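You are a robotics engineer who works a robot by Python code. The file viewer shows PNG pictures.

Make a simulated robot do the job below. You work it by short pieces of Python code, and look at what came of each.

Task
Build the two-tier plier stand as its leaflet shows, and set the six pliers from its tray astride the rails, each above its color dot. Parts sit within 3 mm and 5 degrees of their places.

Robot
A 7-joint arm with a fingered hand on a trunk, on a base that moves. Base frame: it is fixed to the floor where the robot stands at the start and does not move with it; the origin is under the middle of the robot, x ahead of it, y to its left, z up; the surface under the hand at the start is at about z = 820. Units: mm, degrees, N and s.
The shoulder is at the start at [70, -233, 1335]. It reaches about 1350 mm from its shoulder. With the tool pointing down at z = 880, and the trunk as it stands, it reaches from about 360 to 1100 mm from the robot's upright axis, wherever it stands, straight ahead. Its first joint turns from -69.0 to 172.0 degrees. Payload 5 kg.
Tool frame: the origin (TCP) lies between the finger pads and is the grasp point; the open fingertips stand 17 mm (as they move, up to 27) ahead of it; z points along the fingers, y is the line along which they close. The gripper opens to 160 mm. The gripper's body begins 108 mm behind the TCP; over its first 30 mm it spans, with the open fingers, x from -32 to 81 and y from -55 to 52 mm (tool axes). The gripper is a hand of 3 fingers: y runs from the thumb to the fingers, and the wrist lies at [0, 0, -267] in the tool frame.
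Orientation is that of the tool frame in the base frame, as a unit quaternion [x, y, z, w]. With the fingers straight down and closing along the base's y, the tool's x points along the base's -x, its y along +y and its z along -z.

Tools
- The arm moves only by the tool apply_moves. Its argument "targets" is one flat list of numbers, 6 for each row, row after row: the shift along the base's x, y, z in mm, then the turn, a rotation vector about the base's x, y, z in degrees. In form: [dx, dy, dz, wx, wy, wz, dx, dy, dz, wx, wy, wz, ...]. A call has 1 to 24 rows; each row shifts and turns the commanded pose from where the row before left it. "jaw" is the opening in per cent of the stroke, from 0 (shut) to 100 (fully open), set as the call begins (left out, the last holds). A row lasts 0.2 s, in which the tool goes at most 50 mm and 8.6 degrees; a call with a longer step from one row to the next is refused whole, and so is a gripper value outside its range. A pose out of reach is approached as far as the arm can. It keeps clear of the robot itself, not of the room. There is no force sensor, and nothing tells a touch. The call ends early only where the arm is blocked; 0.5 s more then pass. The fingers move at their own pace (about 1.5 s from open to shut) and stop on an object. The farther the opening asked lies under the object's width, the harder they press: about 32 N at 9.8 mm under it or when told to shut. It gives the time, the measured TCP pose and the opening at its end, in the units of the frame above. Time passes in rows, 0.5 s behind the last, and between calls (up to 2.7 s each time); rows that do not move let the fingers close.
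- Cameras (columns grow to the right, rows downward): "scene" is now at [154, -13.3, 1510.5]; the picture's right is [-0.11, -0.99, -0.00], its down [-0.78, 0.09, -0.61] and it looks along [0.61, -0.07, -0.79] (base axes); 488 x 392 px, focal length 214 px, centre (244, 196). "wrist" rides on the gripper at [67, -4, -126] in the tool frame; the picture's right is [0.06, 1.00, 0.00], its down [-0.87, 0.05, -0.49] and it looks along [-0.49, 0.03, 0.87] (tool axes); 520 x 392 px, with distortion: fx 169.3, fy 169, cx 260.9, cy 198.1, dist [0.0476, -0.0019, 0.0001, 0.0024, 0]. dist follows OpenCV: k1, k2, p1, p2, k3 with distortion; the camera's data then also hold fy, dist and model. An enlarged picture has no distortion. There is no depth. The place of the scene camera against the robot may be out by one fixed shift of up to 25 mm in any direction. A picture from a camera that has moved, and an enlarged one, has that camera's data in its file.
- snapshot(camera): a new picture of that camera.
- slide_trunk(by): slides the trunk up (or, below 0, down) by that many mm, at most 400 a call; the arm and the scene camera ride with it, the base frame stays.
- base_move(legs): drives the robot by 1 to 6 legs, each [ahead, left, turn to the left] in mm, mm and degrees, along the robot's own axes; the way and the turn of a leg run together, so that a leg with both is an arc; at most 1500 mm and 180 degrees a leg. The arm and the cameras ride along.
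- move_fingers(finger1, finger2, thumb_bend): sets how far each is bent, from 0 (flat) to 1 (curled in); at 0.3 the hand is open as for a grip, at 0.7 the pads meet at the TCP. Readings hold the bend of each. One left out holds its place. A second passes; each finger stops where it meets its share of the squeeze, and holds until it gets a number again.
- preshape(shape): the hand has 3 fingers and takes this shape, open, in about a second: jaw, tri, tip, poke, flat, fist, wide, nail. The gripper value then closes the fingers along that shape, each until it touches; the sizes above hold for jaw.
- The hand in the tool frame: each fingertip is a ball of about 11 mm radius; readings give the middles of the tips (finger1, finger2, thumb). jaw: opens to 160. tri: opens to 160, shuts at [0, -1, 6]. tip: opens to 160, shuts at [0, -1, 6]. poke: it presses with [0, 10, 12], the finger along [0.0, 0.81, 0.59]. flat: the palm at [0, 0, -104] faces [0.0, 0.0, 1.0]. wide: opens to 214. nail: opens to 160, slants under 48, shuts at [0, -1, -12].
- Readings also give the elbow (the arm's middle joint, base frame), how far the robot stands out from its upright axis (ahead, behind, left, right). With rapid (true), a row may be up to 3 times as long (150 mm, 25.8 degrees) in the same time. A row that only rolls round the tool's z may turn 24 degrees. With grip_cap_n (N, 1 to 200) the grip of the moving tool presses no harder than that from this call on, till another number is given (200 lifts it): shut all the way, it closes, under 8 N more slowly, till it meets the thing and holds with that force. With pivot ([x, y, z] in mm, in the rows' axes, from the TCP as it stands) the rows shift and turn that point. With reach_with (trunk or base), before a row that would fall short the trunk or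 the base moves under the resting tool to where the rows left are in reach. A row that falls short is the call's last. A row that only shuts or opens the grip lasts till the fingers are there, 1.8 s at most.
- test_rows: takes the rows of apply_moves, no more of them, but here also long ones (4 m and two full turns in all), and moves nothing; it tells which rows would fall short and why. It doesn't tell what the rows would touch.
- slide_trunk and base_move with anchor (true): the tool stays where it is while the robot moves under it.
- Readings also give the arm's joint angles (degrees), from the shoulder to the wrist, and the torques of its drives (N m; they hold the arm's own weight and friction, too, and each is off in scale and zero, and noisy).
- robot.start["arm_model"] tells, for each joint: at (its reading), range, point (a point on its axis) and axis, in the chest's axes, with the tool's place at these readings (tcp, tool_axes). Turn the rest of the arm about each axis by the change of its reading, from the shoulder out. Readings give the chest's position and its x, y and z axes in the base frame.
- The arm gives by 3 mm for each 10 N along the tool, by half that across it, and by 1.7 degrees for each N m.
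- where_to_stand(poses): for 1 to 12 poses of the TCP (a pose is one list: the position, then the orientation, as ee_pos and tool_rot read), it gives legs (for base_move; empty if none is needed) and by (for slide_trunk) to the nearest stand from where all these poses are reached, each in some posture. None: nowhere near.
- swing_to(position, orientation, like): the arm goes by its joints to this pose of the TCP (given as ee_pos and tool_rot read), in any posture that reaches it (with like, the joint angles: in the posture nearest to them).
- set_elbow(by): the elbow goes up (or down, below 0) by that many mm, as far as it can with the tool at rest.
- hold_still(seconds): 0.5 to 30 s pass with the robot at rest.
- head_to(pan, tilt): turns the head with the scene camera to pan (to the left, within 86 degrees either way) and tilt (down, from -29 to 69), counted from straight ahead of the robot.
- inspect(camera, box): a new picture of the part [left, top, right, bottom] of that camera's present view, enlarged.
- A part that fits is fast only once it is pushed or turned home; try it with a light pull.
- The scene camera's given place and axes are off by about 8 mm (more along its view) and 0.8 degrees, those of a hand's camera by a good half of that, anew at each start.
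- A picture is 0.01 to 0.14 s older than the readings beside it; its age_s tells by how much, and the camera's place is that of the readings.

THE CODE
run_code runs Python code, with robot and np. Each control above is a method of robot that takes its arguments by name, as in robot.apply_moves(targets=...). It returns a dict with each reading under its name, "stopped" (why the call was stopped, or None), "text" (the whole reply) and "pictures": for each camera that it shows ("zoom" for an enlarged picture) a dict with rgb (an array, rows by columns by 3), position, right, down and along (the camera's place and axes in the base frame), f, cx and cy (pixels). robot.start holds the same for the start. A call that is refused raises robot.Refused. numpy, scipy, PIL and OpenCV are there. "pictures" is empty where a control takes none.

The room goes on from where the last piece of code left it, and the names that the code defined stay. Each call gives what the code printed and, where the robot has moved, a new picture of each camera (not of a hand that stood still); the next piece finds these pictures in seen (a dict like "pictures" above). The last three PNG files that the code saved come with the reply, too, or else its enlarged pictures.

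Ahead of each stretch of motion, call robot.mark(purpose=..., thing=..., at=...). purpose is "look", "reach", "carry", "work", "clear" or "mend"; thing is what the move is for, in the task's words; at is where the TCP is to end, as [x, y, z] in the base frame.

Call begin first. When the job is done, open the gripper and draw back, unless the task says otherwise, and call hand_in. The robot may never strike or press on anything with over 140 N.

Request:
begin()

```text
The code runs in /workdir/runs/start0.
time: 0.0
ee_pos: [683.6, 133.4, 1059.1]
tool_rot: [0.0, 1.0, 0.0, -0.001]
finger_gap: 160.1
shape: jaw
bend: [0.3, 0.3, 0.3]
fingertips: [[15.2, 90.0, 7.4], [-15.2, 90.9, 7.1], [0.2, -92.2, 5.5]]
joint angles: [110.2, 8.1, -105.3, 101.1, -74.1, 17.0, 92.7]
joint torques: [49.5, 4.92, 17.96, -4.6, 0.3, -0.06, -0.09]
elbow: [597.0, -274.0, 1519.1]
trunk travel left (down, up): [-725.0, 215.0]
robot x, y, heading: [0.1, -2.6, 0.1]
stands out: [734.0, 280.0, 280.0, 354.0]
chest position: [7.1, -1.8, 1334.9]
chest axes: [[1.0, 0.0, -0.0049], [0.0, 1.0, 0.0016], [0.0049, -0.0016, 1.0]]
head pan, tilt: [-6.5, 51.9]
at 0 s; pictures: scene, wrist
```

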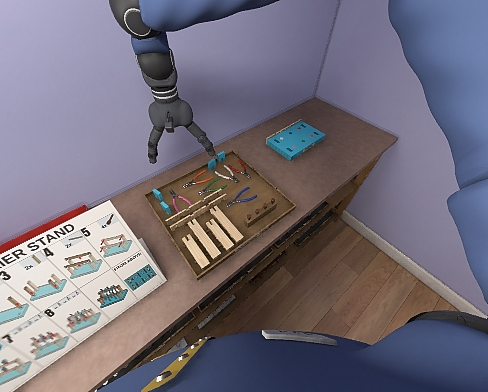

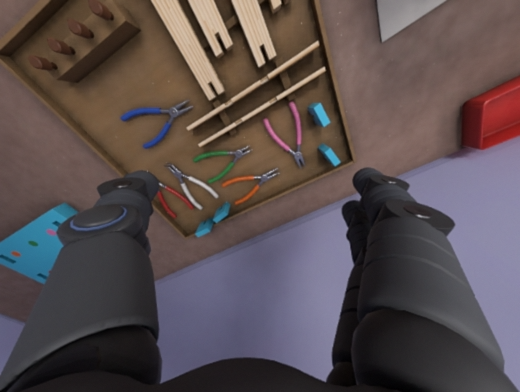

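```python
from PIL import Image
import json
print(robot.start.keys())
print(robot.start['arm_model'])
def save(p,name,scale=1):
    im=Image.fromarray(p['rgb'])
    if scale!=1: im=im.resize((int(im.width*scale),int(im.height*scale)),Image.LANCZOS)
    im.save(name)
for k,p in robot.start['pictures'].items():
    print(k,{a:b for a,b in p.items() if a!='rgb'})
r=robot.inspect(camera='scene',box=[0,190,180,392]); p=r['pictures']['zoom']; print(p['rgb'].shape,{a:b for a,b in p.items() if a!='rgb'}); save(p,'a.png')
r=robot.inspect(camera='scene',box=[140,140,300,290]); p=r['pictures']['zoom']; save(p,'b.png')
r=robot.inspect(camera='scene',box=[255,105,335,170]); p=r['pictures']['zoom']; save(p,'c.png')
```

```text
dict_keys(['stopped', 'text', 'time', 'ee_pos', 'tool_rot', 'finger_gap', 'shape', 'bend', 'fingertips', 'joint angles', 'joint torques', 'elbow', 'trunk travel left (down, up)', 'robot x, y, heading', 'stands out', 'chest position', 'chest axes', 'head pan, tilt', 'pictures', 'arm_model'])
{'at': [110.18, 8.09, -105.3, 101.1, -74.09, 17.02, 92.73], 'range': [[-66.0, 170.0], [-23.0, 147.0], [-147.0, 147.0], [2.0, 144.0], [-84.0, 84.0], [-115.0, 115.0], [-172.0, 172.0]], 'point': [[63.5, -143.2, 1.1], [63.5, -231.1, 1.2], [219.7, -254.7, 59.6], [592.7, -273.8, 188.1], [644.1, 136.7, 87.4], [672.5, 137.8, -2.4], [673.0, 137.7, -57.4]], 'axis': [[0.0, -1.0, 0.0016], [0.3495, -0.0015, -0.9369], [0.9276, -0.1402, 0.3463], [-0.3024, 0.2626, 0.9163], [0.9525, 0.0462, 0.301], [-0.0476, 0.9989, -0.0028], [0.0088, -0.0023, -1.0]], 'slides': [False, False, False, False, False, False, False], 'tcp': [674.8, 137.2, -269.2], 'tool_axes': [[-1.0, -0.0001, -0.0088], [0.0, 1.0, -0.0023], [0.0088, -0.0023, -1.0]]}
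scene {'position': array([ 154. ,  -13.3, 1510.5]), 'right': array([-0.1129, -0.9936, -0.001 ]), 'down': array([-0.7844,  0.0897, -0.6137]), 'along': array([ 0.6099, -0.0685, -0.7895]), 'f': 214.0, 'cx': 244.0, 'cy': 196.0, 'age_s': 0.049}
wrist {'position': array([ 618.8,  128.4, 1184.7]), 'right': array([-6.230e-02,  9.981e-01,  7.000e-04]), 'down': array([0.87  , 0.054 , 0.4902]), 'along': array([ 0.4892,  0.0312, -0.8717]), 'f': 169.3, 'cx': 260.9, 'cy': 198.1, 'fy': 169.0, 'dist': array([ 0.0476, -0.0019,  0.0001,  0.0024,  0.    ]), 'model': 'radial', 'age_s': 0.026}
(392, 488, 3) {'position': array([ 154. ,  -13.3, 1510.5]), 'right': array([-0.1129, -0.9936, -0.001 ]), 'down': array([-0.7844,  0.0897, -0.6137]), 'along': array([ 0.6099, -0.0685, -0.7895]), 'f': 415.3, 'cx': 473.5, 'cy': 11.6, 'age_s': 0.049}
at 0 s; pictures: a.png, b.png, c.png
```

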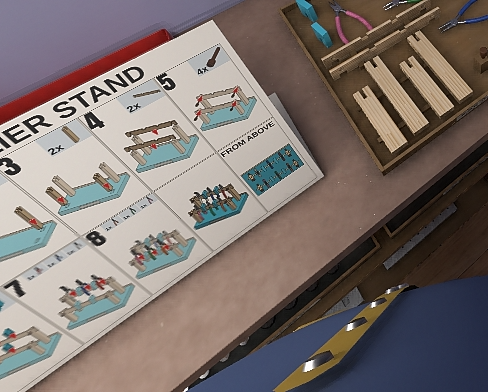

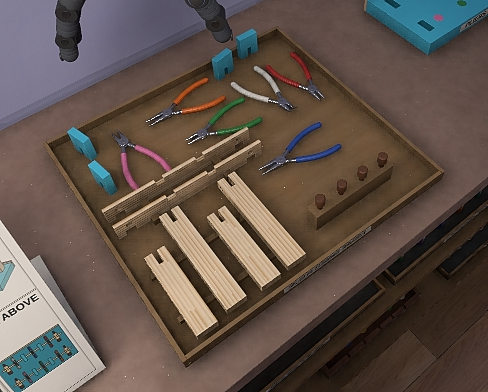

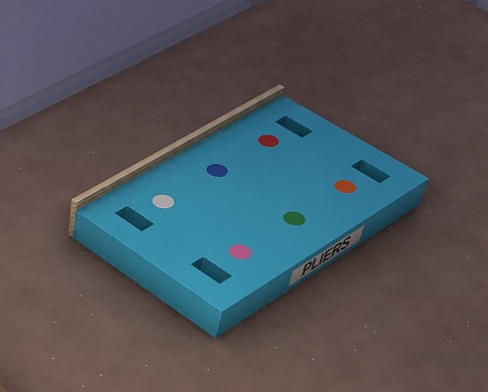

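```python
robot.mark(purpose='look',thing='leaflet',at=[683.6,133.4,1059.1])
r=robot.head_to(pan=48,tilt=48)
print(r['text'])
```

```text
time: 1.6
ee_pos: [684.0, 133.5, 1059.1]
tool_rot: [0.0, 1.0, 0.001, -0.001]
finger_gap: 160.1
shape: jaw
bend: [0.3, 0.3, 0.3]
fingertips: [[15.2, 90.0, 7.4], [-15.2, 90.9, 7.1], [0.2, -92.2, 5.5]]
joint angles: [110.1, 8.1, -105.3, 101.0, -74.1, 17.1, 92.7]
joint torques: [51.06, 3.64, 16.89, -4.58, 0.31, -0.13, -0.19]
elbow: [600.4, -277.4, 1521.5]
trunk travel left (down, up): [-725.0, 215.0]
robot x, y, heading: [0.1, -2.6, 0.1]
stands out: [735.0, 280.0, 280.0, 354.0]
chest position: [7.1, -1.8, 1334.9]
chest axes: [[1.0, 0.0, -0.0049], [0.0, 1.0, 0.0016], [0.0049, -0.0016, 1.0]]
head pan, tilt: [48.0, 48.0]
at 2 s; pictures: scene, wrist
```

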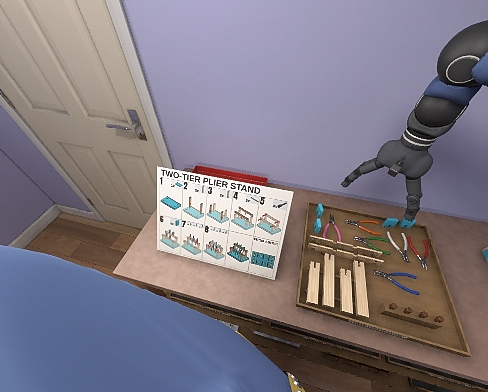

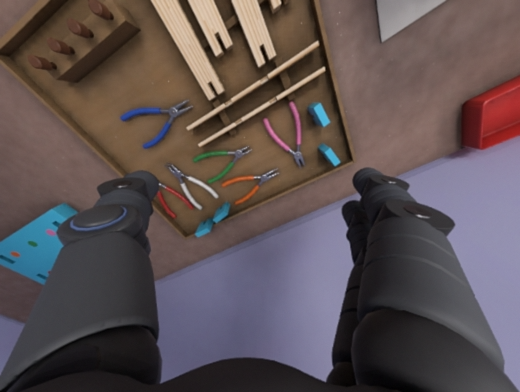

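```python
def zoom(box,name=None,cam='scene',scale=2):
    r=robot.inspect(camera=cam,box=[int(b) for b in box]); p=r['pictures']['zoom']
    if name: save(p,name,scale)
    return p
zoom([150,160,300,285],'a.png')
zoom([153,170,233,230],'b.png')
zoom([215,180,295,245],'c.png')
```

```text
at 2 s; pictures: a.png, b.png, c.png
```

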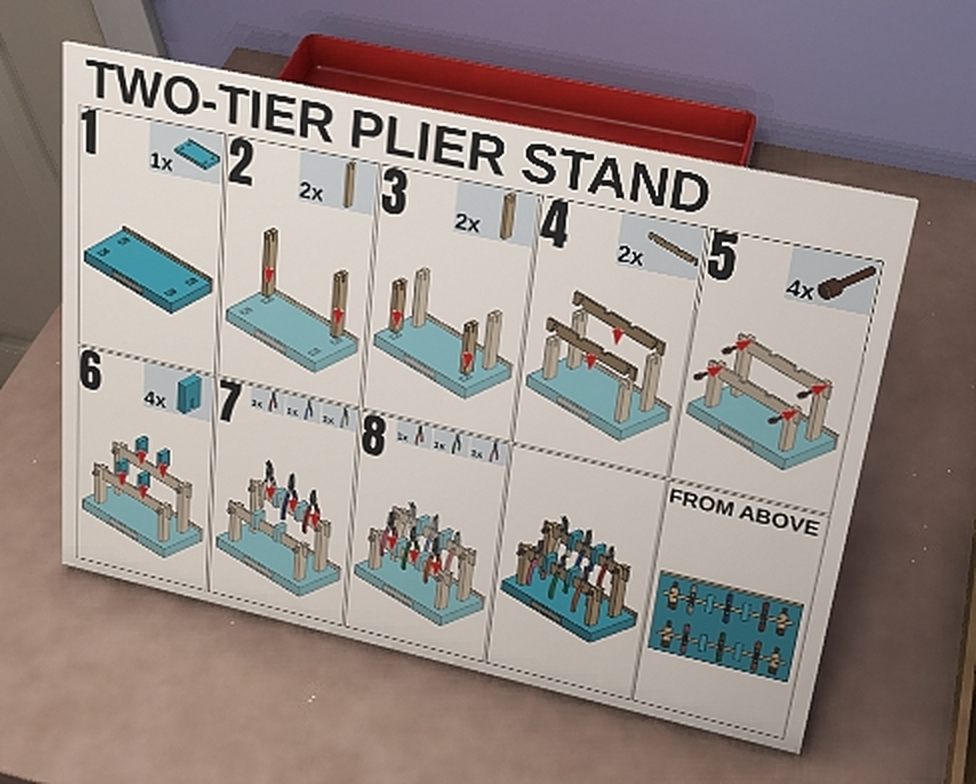

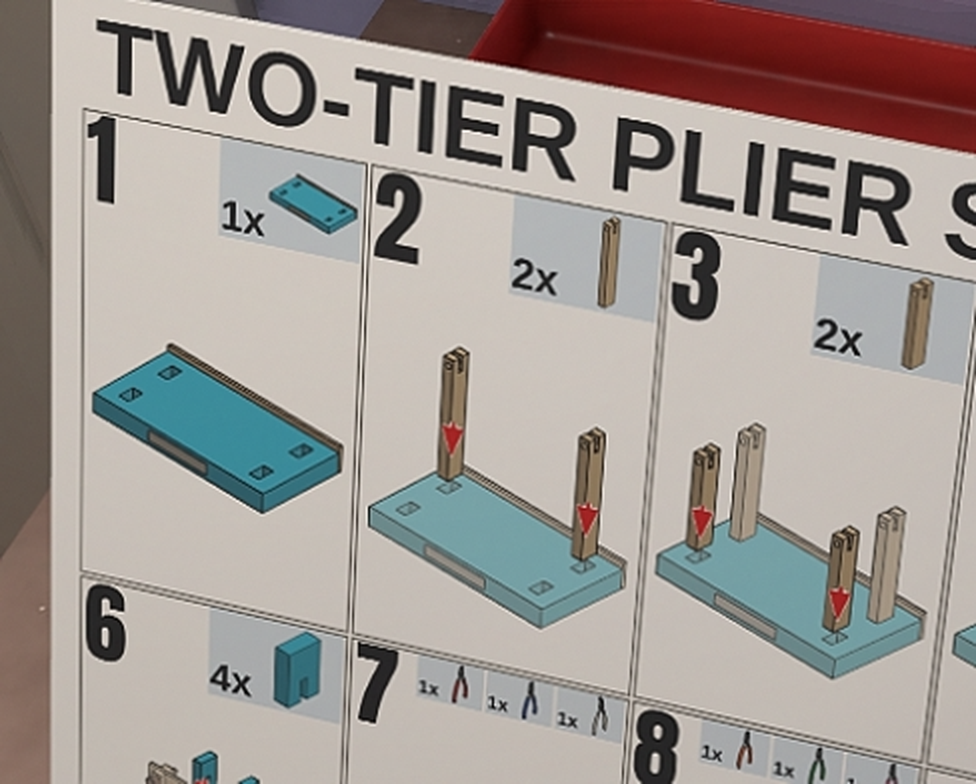

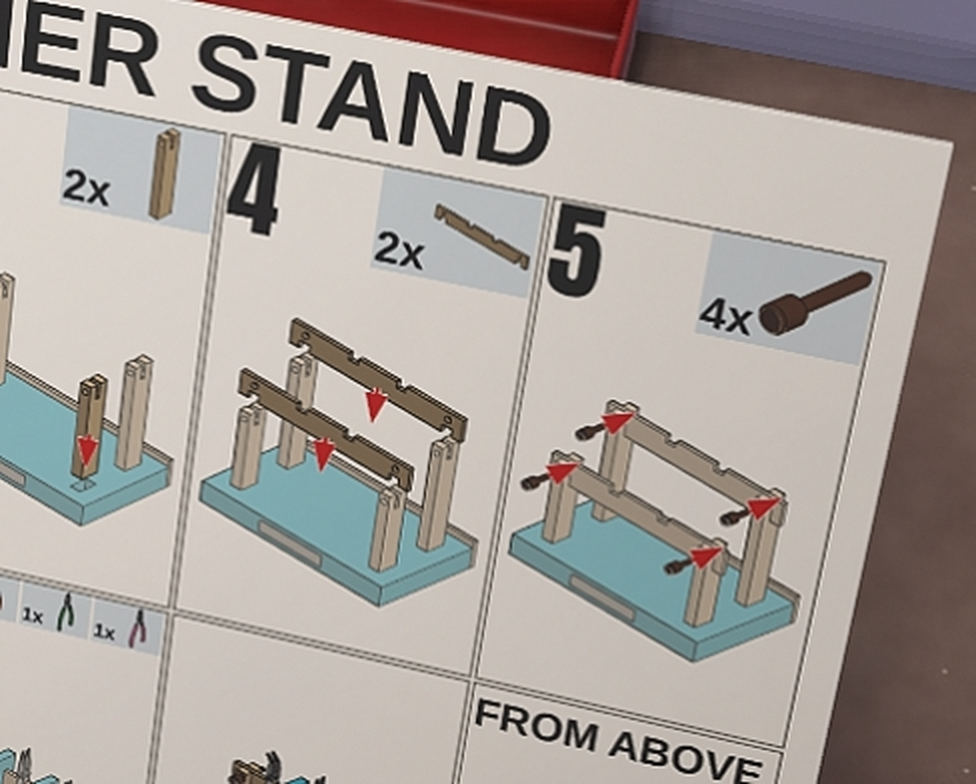

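```python
zoom([153,210,213,262],'a.png')
zoom([195,218,255,272],'b.png')
zoom([230,225,290,282],'c.png')
```

```text
at 2 s; pictures: a.png, b.png, c.png
```

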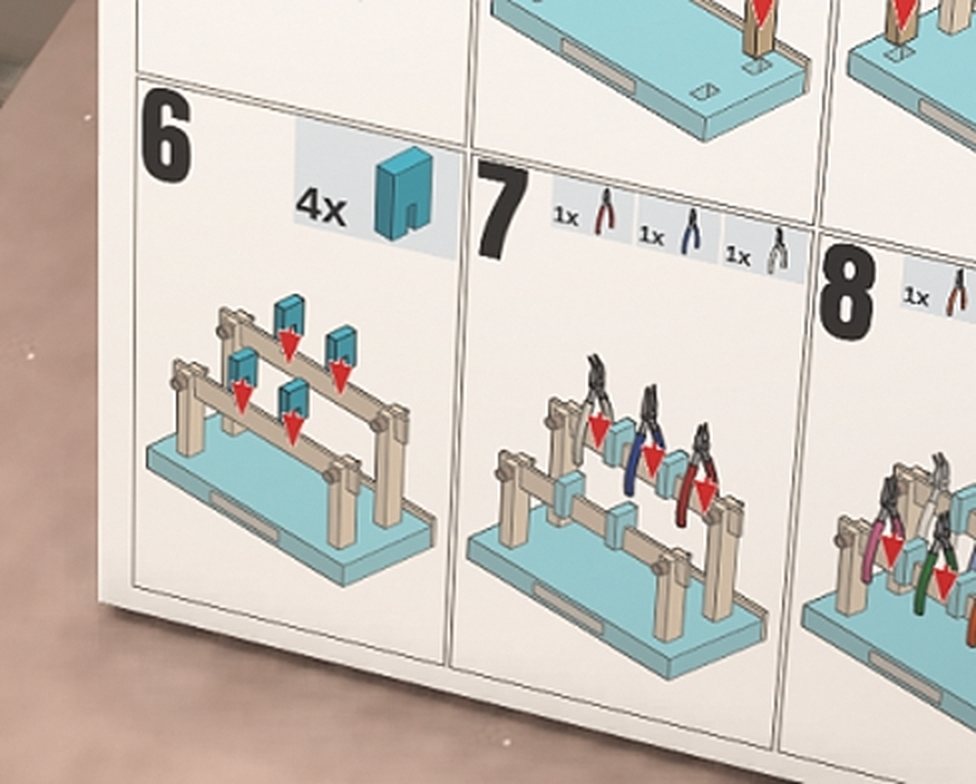

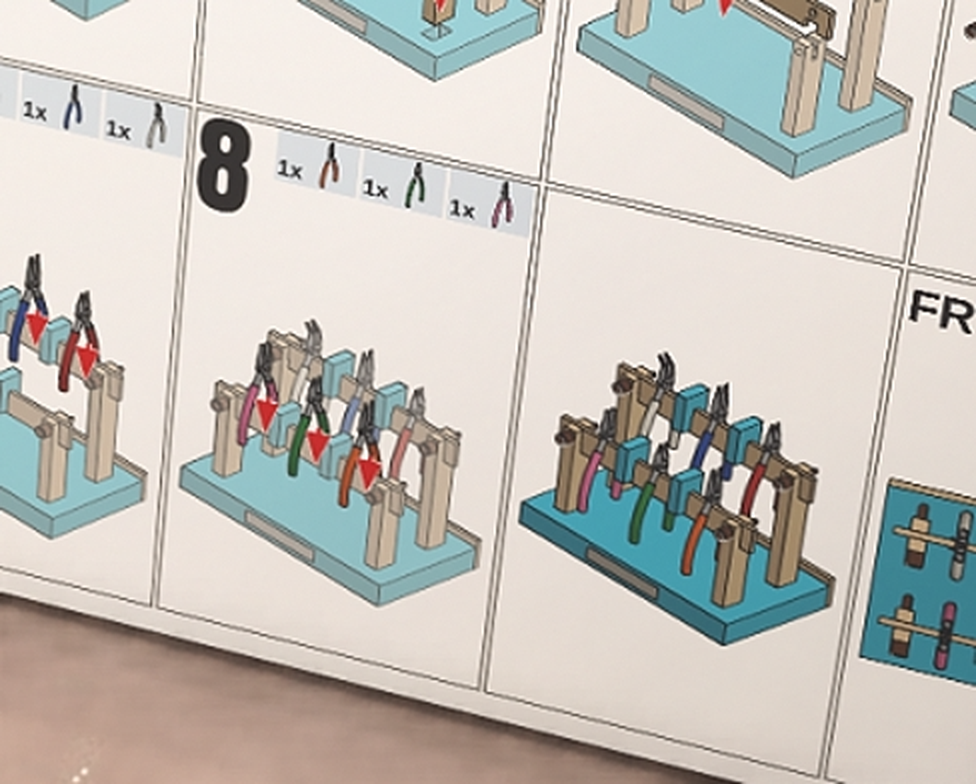

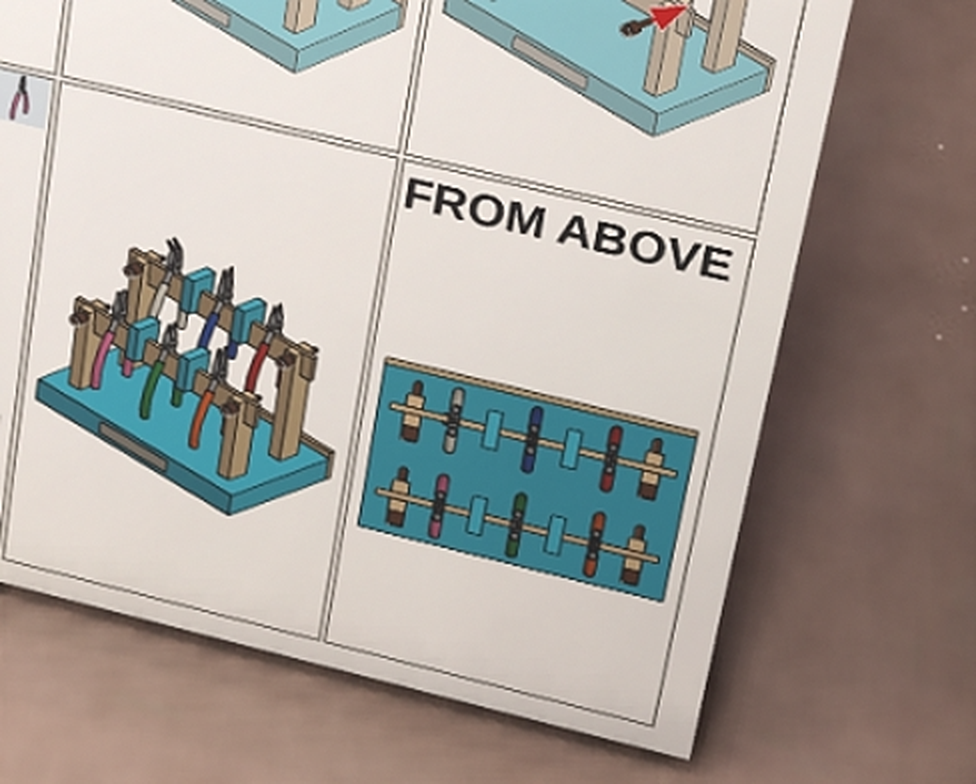

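```python
Z={}
Z['h48_full']=robot.snapshot(camera='scene')['pictures']['scene']
Z['h48_a']=zoom([295,235,385,325],'a.png')
Z['h48_b']=zoom([370,260,470,345],'b.png')
Z['h48_c']=zoom([300,195,390,270],'c.png')
Z['h48_d']=zoom([360,200,450,275])
Z['start_scene']=robot.start['pictures']['scene']
Z['start_wrist']=robot.start['pictures']['wrist']
```

```text
at 2 s; pictures: a.png, b.png, c.png
```

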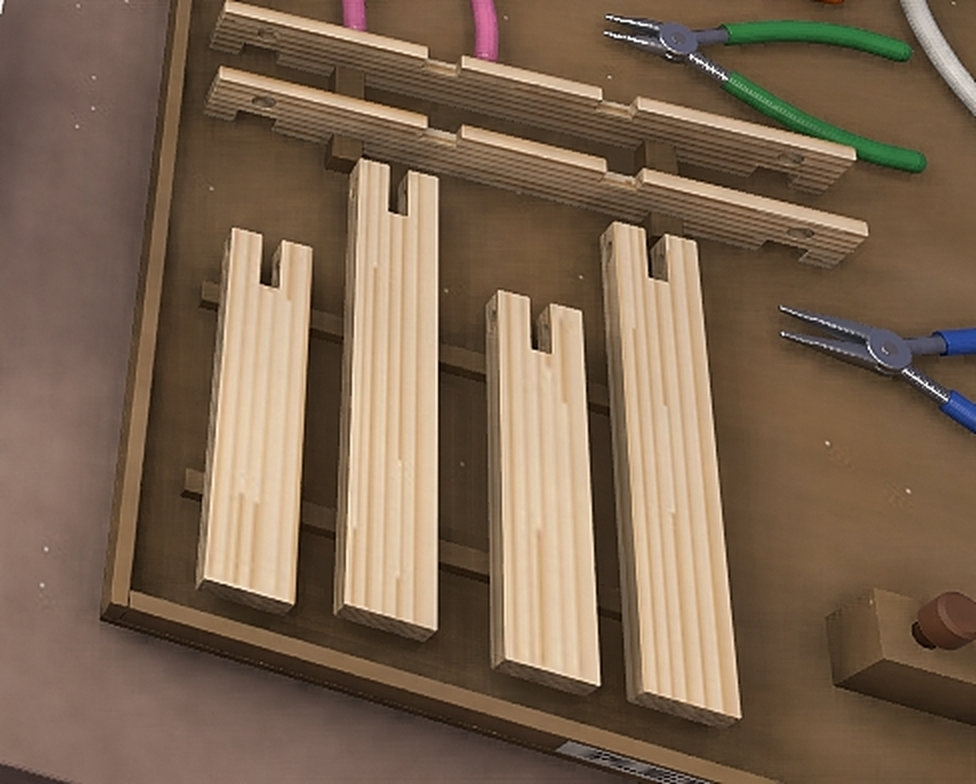

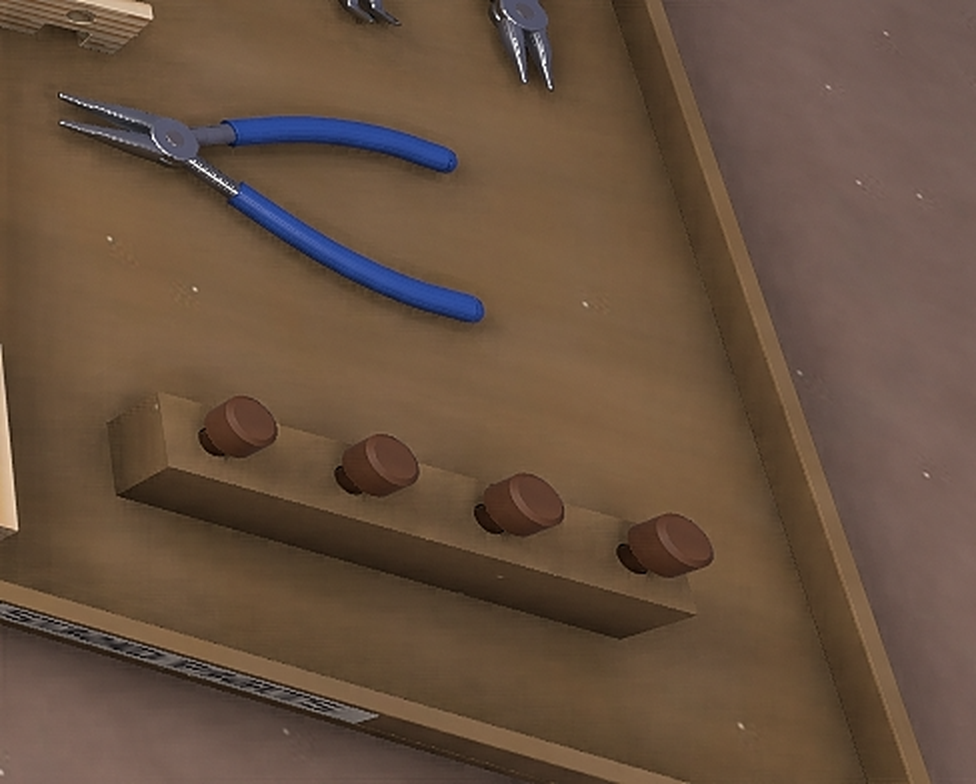

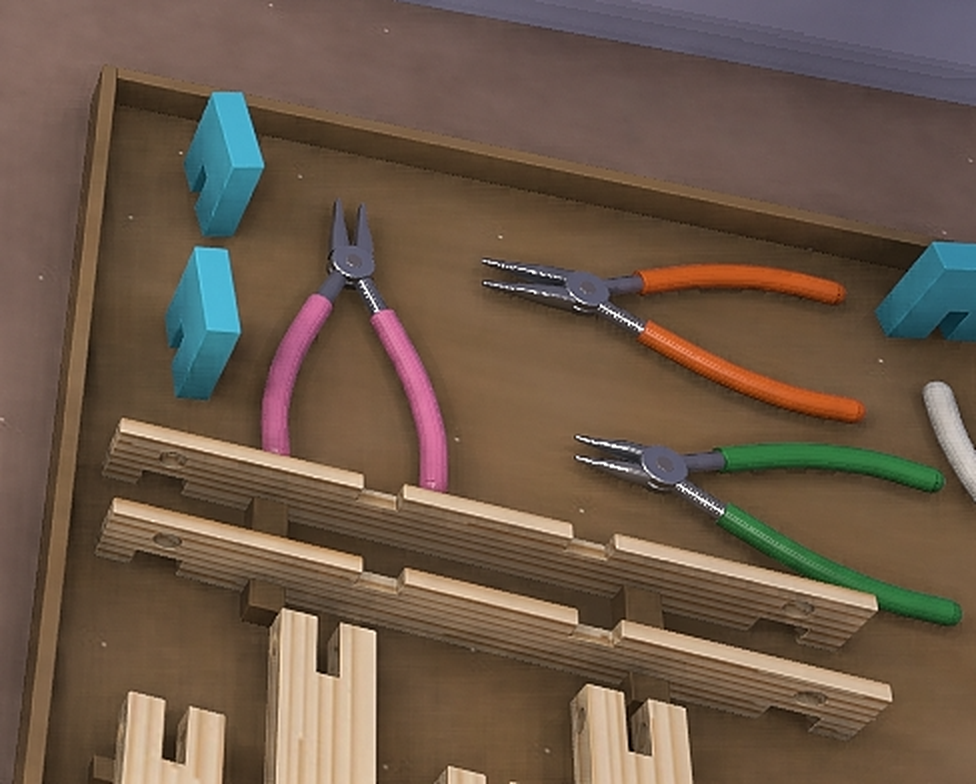

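```python
Z['w0_a']=zoom([150,0,340,150],'a.png',cam='wrist')
Z['w0_b']=zoom([10,0,150,110],'b.png',cam='wrist')
Z['w0_c']=zoom([110,90,350,250],'c.png',cam='wrist')
```

```text
at 2 s; pictures: a.png, b.png, c.png
```

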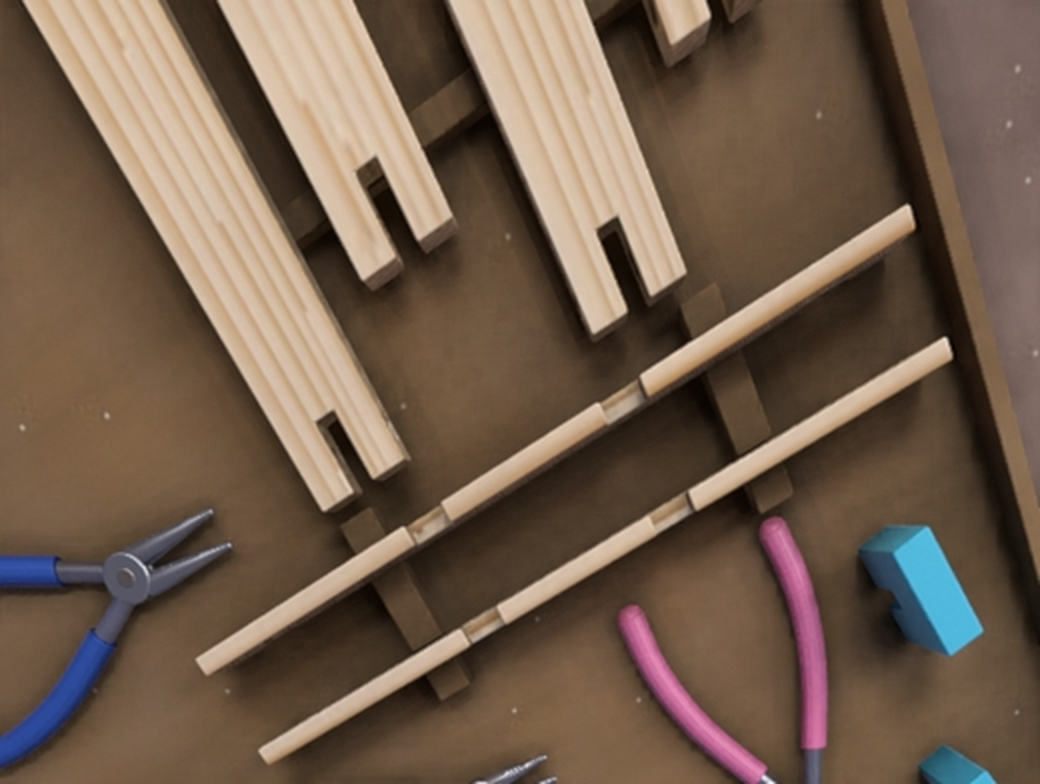

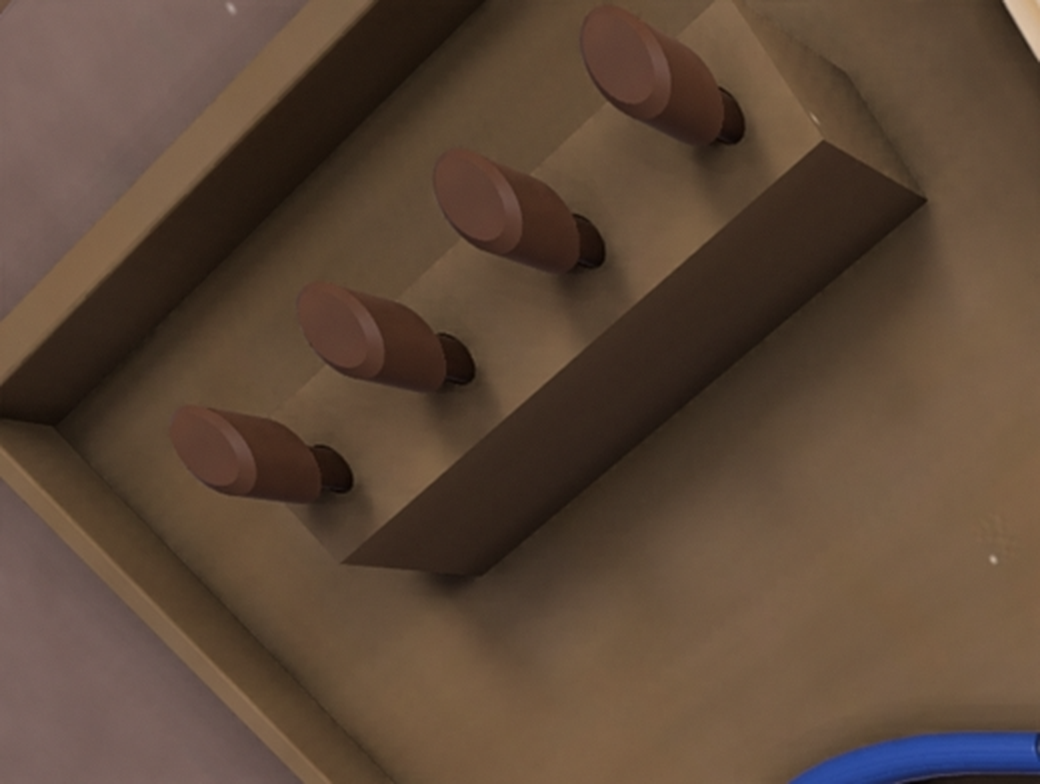

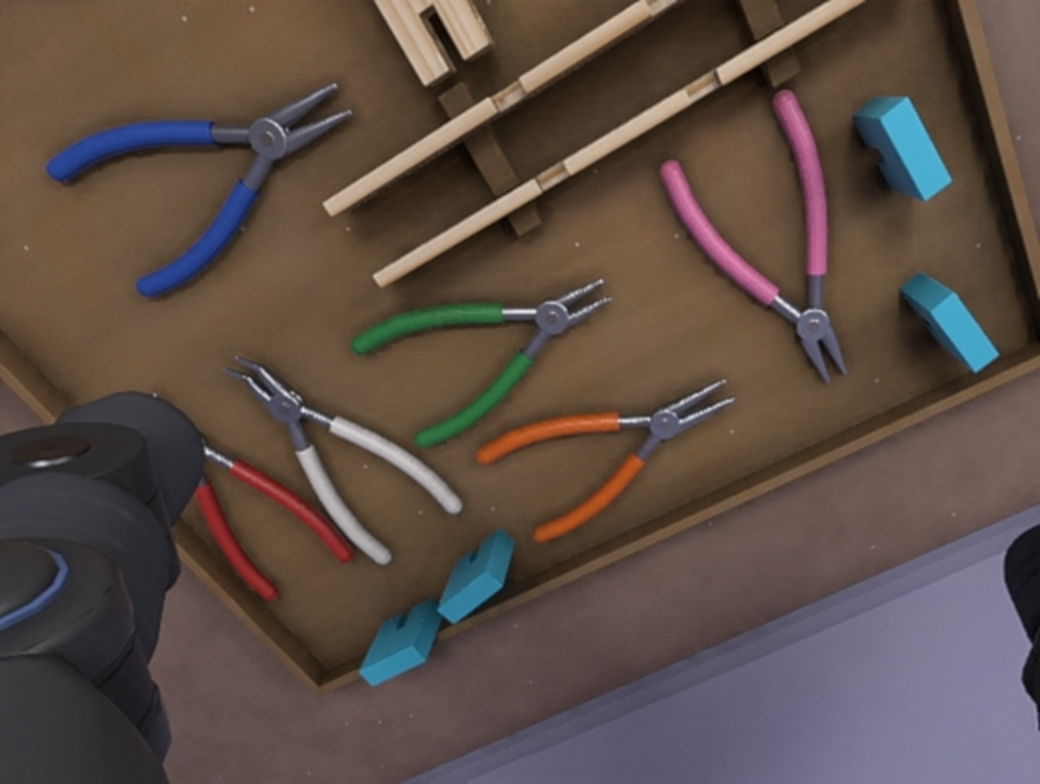

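```python
import cv2, pickle, time
from scipy.spatial.transform import Rotation as Rot
from scipy.optimize import least_squares
np.set_printoptions(precision=2,suppress=True,linewidth=160)
def camR(p):
    R=np.stack([p['right'],p['down'],p['along']],1).astype(float)
    U,S,Vt=np.linalg.svd(R); return U@Vt
def proj(p,X):
    X=np.asarray(X,float); c=(X-p['position'])@camR(p)
    x=c[...,0]/c[...,2]; y=c[...,1]/c[...,2]
    if p.get('dist') is not None:
        k1,k2,p1,p2,k3=p['dist']; r2=x*x+y*y; k=1+k1*r2+k2*r2*r2+k3*r2**3
        x,y=x*k+2*p1*x*y+p2*(r2+2*x*x), y*k+p1*(r2+2*y*y)+2*p2*x*y
    return np.stack([p['f']*x+p['cx'],p.get('fy',p['f'])*y+p['cy']],-1)
def ray(p,u,v):
    if p.get('dist') is not None:
        K=np.array([[p['f'],0,p['cx']],[0,p.get('fy',p['f']),p['cy']],[0,0,1]])
        x,y=cv2.undistortPoints(np.array([[[u,v]]],float),K,np.array(p['dist'],float))[0,0]
    else: x,y=(u-p['cx'])/p['f'],(v-p['cy'])/p.get('fy',p['f'])
    d=camR(p)@np.array([x,y,1.]); return d/np.linalg.norm(d)
def onz(p,u,v,z):
    d=ray(p,u,v); return p['position']+d*(z-p['position'][2])/d[2]
def tri(obs):
    A=np.zeros((3,3));b=np.zeros(3)
    for p,u,v in obs:
        d=ray(p,u,v);M=np.eye(3)-np.outer(d,d);A+=M;b+=M@p['position']
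    X=np.linalg.solve(A,b)
    return X,[float(np.linalg.norm(np.cross(X-p['position'],ray(p,u,v)))) for p,u,v in obs]
def meta(p): return {a:b for a,b in p.items() if a!='rgb'}
for k in ['h48_a','w0_a','w0_b']: print(k,Z[k]['rgb'].shape,meta(Z[k]))
print(meta(Z['h48_full']))
p=zoom([300,200,381,265]); print(p['rgb'].shape,meta(p))
p=zoom([300,200,340,232]); print(p['rgb'].shape,meta(p))
p=zoom([200,100,287,165],cam='wrist'); print(p['rgb'].shape,meta(p))
p=zoom([0,0,87,65],cam='wrist'); print(p['rgb'].shape,meta(p))
p=zoom([0,0,520,392],cam='wrist'); print(p['rgb'].shape,meta(p))
s=Z['start_scene']
for n,(u,v) in dict(trayFL=(198,278),trayFR=(296,206),trayBR=(233,151),trayBL=(145,196),benchFR=(398,138),benchBR=(315,97),benchF=(95,390),base1=(290,160),base2=(325,138),base3=(266,144)).items(): print(n,onz(s,u,v,820))
```

```text
h48_a (392, 488, 3) {'position': array([ 126.1,   73.9, 1517.6]), 'right': array([ 0.74, -0.67, -0.  ]), 'down': array([-0.5 , -0.55, -0.67]), 'along': array([ 0.44,  0.5 , -0.74]), 'f': 932.2, 'cx': -174.1, 'cy': -169.9, 'age_s': 0.043}
w0_a (392, 520, 3) {'position': array([ 619.3,  128.3, 1184.7]), 'right': array([-0.06,  1.  ,  0.  ]), 'down': array([0.87, 0.05, 0.49]), 'along': array([ 0.49,  0.03, -0.87]), 'f': 471.0, 'cx': 303.3, 'cy': 523.0, 'age_s': 0.053}
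w0_b (392, 520, 3) {'position': array([ 619.3,  128.3, 1184.7]), 'right': array([-0.06,  1.  ,  0.  ]), 'down': array([0.87, 0.05, 0.49]), 'along': array([ 0.49,  0.03, -0.87]), 'f': 634.1, 'cx': 890.0, 'cy': 696.0, 'age_s': 0.053}
{'position': array([ 126.1,   73.9, 1517.6]), 'right': array([ 0.74, -0.67, -0.  ]), 'down': array([-0.5 , -0.55, -0.67]), 'along': array([ 0.44,  0.5 , -0.74]), 'f': 214.0, 'cx': 244.0, 'cy': 196.0, 'age_s': 0.043}
(392, 488, 3) {'position': array([ 126.1,   73.9, 1517.6]), 'right': array([ 0.74, -0.67, -0.  ]), 'down': array([-0.5 , -0.55, -0.67]), 'along': array([ 0.44,  0.5 , -0.74]), 'f': 1289.4, 'cx': -337.4, 'cy': -23.9, 'age_s': 0.043}
(392, 488, 3) {'position': array([ 126.1,   73.9, 1517.6]), 'right': array([ 0.74, -0.67, -0.  ]), 'down': array([-0.5 , -0.55, -0.67]), 'along': array([ 0.44,  0.5 , -0.74]), 'f': 2611.0, 'cx': -683.2, 'cy': -48.0, 'age_s': 0.043}
(392, 520, 3) {'position': array([ 619.3,  128.3, 1184.7]), 'right': array([-0.06,  1.  ,  0.  ]), 'down': array([0.87, 0.05, 0.49]), 'along': array([ 0.49,  0.03, -0.87]), 'f': 1017.0, 'cx': 364.1, 'cy': 585.4, 'age_s': 0.053}
(392, 520, 3) {'position': array([ 619.3,  128.3, 1184.7]), 'right': array([-0.06,  1.  ,  0.  ]), 'down': array([0.87, 0.05, 0.49]), 'along': array([ 0.49,  0.03, -0.87]), 'f': 1077.2, 'cx': 1529.3, 'cy': 1162.9, 'age_s': 0.053}
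(392, 520, 3) {'position': array([ 619.3,  128.3, 1184.7]), 'right': array([-0.06,  1.  ,  0.  ]), 'down': array([0.87, 0.05, 0.49]), 'along': array([ 0.49,  0.03, -0.87]), 'f': 178.1, 'cx': 262.7, 'cy': 197.6, 'age_s': 0.053}
trayFL [378.84 107.66 820.  ]
trayFR [ 614.49 -271.25  820.  ]
trayBR [970.2  -51.25 820.  ]
trayBL [733.41 329.   820.  ]
benchFR [ 974.39 -907.39  820.  ]
benchBR [1430.55 -613.37  820.  ]
benchF [142.39 348.4  820.  ]
base1 [ 875.78 -312.21  820.  ]
base2 [1017.48 -532.55  820.  ]
base3 [1004.49 -220.78  820.  ]
at 2 s; pictures: 023_zoom.png, 024_zoom.png, 025_zoom.png
```

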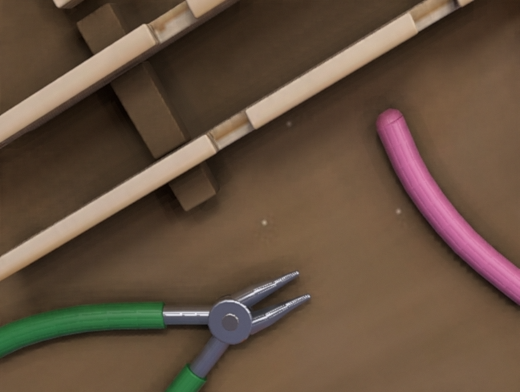

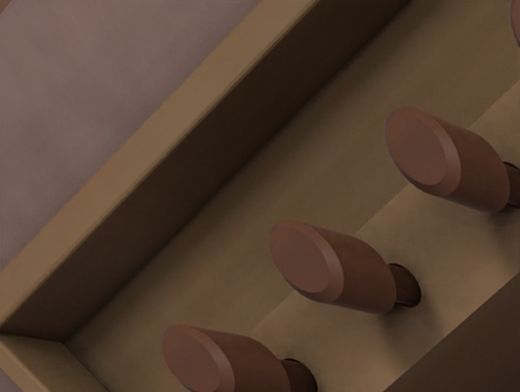

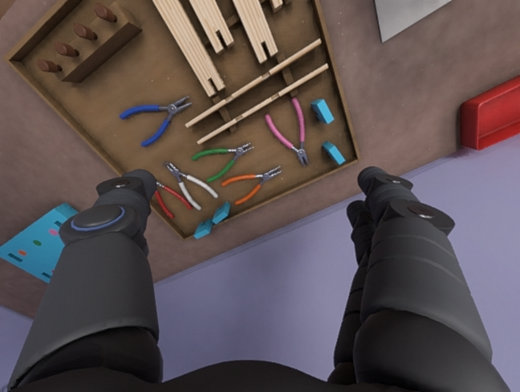

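```python
def mosaic(cam,box,s=6):
    W,H=(488,392) if cam=='scene' else (520,392)
    tw,th=int(W/s),int(H/s)
    l,t,r,b=[int(x) for x in box]; l=max(l,0);t=max(t,0);r=min(r,W);b=min(b,H)
    nx=max(1,int(np.ceil((r-l-6)/(tw-6)))); ny=max(1,int(np.ceil((b-t-6)/(th-6))))
    tiles=[]
    for y in np.linspace(t,max(t,b-th),ny):
        for x in np.linspace(l,max(l,r-tw),nx):
            x0=min(int(round(x)),W-tw);y0=min(int(round(y)),H-th)
            tiles.append(robot.inspect(camera=cam,box=[x0,y0,x0+tw,y0+th])['pictures']['zoom'])
    f=(214. if cam=='scene' else 169.3)*s
    ex=np.array([[(0-q['cx'])/q['f'],(0-q['cy'])/q['f'],(W-q['cx'])/q['f'],(H-q['cy'])/q['f']] for q in tiles])
    x0,y0=ex[:,0].min(),ex[:,1].min();x1,y1=ex[:,2].max(),ex[:,3].max()
    w,h=int((x1-x0)*f),int((y1-y0)*f); cx,cy=-x0*f,-y0*f
    acc=np.zeros((h,w,3),np.float32);wt=np.zeros((h,w),np.float32)
    yy,xx=np.mgrid[0:H,0:W]; m=(np.minimum(np.minimum(xx+.5,W-xx-.5),np.minimum(yy+.5,H-yy-.5)).clip(0,20)**2).astype(np.float32)
    for q in tiles:
        k=f/q['f']; M=np.array([[k,0,k*(0.5-q['cx'])+cx-0.5],[0,k,k*(0.5-q['cy'])+cy-0.5]])
        mm=cv2.warpAffine(m,M,(w,h)); acc+=cv2.warpAffine(q['rgb'].astype(np.float32),M,(w,h),flags=cv2.INTER_CUBIC,borderMode=cv2.BORDER_REPLICATE)*mm[...,None]; wt+=mm
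    out=dict(meta(tiles[0])); out.update(f=f,cx=cx,cy=cy,rgb=(acc/np.maximum(wt,1e-6)[...,None]).clip(0,255).astype(np.uint8),cam=cam)
    return out
TH=np.radians(32.0)
eV=np.array([np.cos(TH),np.sin(TH),0]); eU=np.array([np.sin(TH),-np.cos(TH),0]); eZ=np.array([0,0,1.])
B=np.stack([eU,eV,eZ],1)   # bench->base
def toW(b): return np.asarray(b,float)@B.T
def toB(w): return np.asarray(w,float)@B
def sample(p,X):
    uv=proj(p,X)-0.5
    return cv2.remap(p['rgb'],uv[...,0].astype(np.float32),uv[...,1].astype(np.float32),cv2.INTER_CUBIC)
def ortho(p,U0,U1,V0,V1,z,s=2,name=None,grid=50):
    us=U0+(np.arange(int((U1-U0)*s))+.5)/s; vs=V1-(np.arange(int((V1-V0)*s))+.5)/s
    UU,VV=np.meshgrid(us,vs); im=sample(p,toW(np.stack([UU,VV,np.full_like(UU,z)],-1))).copy()
    if grid:
        for u in range(int(np.ceil(U0/grid)*grid),int(U1)+1,grid):
            x=int((u-U0)*s); cv2.line(im,(x,0),(x,10),(255,255,0),1); cv2.putText(im,str(u),(x-12,22),0,0.4,(255,255,0),1)
        for v in range(int(np.ceil(V0/grid)*grid),int(V1)+1,grid):
            y=int((V1-v)*s); cv2.line(im,(0,y),(10,y),(255,255,0),1); cv2.putText(im,str(v),(12,y+4),0,0.4,(255,255,0),1)
    if name: Image.fromarray(im).save(name)
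    return im
t0=time.time()
Z['s1']=mosaic('scene',[290,195,480,365])
Z['w1']=mosaic('wrist',[0,0,370,300],s=5)
print(time.time()-t0,Z['s1']['rgb'].shape,Z['w1']['rgb'].shape)
Z['leaf']=mosaic('scene',[150,160,300,285])
save(Z['s1'],'a.png'); save(Z['w1'],'b.png',0.75)
ortho(Z['s1'],80,600,350,830,825,2,'c.png');
```

```text
11.484124660491943 (1020, 1139, 3) (1446, 1772, 3)
at 2 s; pictures: a.png, b.png, c.png
```

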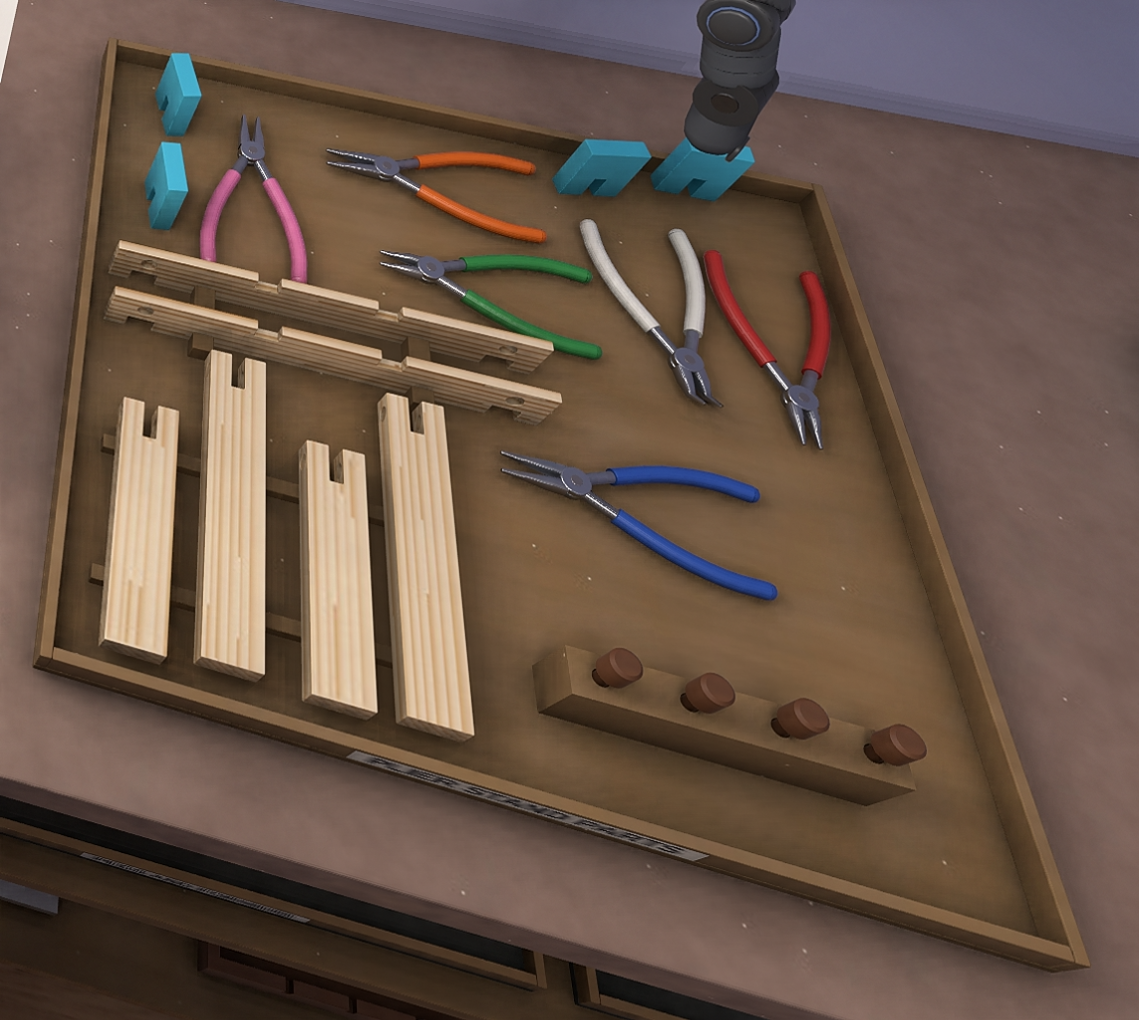

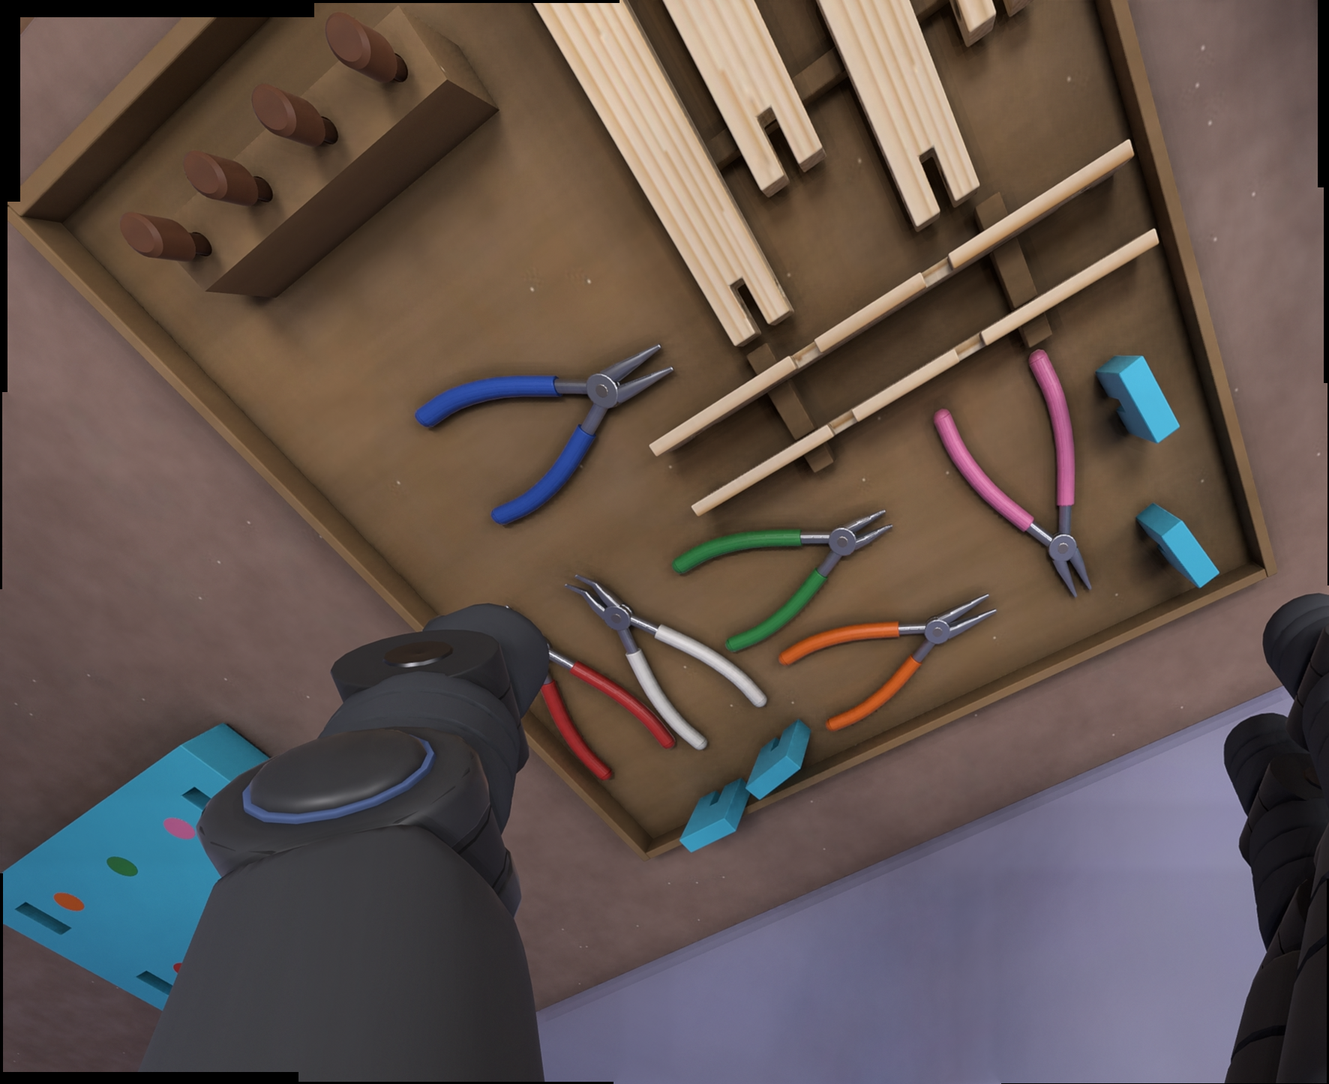

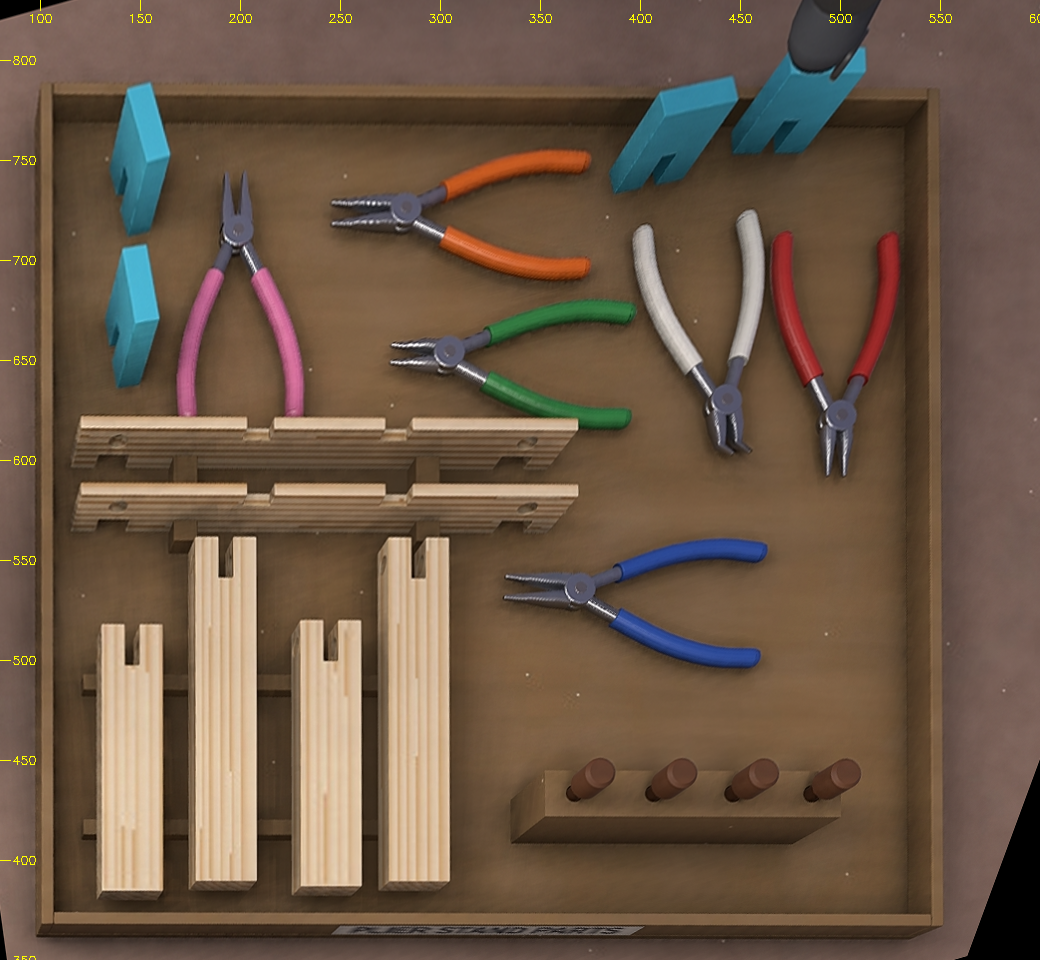

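```python
Z['s1hand']=mosaic('scene',[330,90,480,235])
save(Z['s1hand'],'a.png',1.2)
Z['w1all']=mosaic('wrist',[0,120,520,392],s=3)
save(Z['w1all'],'b.png',0.8)
p=Z['leaf']; 
im=Image.fromarray(p['rgb']); print(im.size); im.resize((im.width*2,im.height*2),Image.LANCZOS).crop((700,200,1800,1450)).save('c.png')
```

```text
(899, 750)
at 2 s; pictures: a.png, b.png, c.png
```

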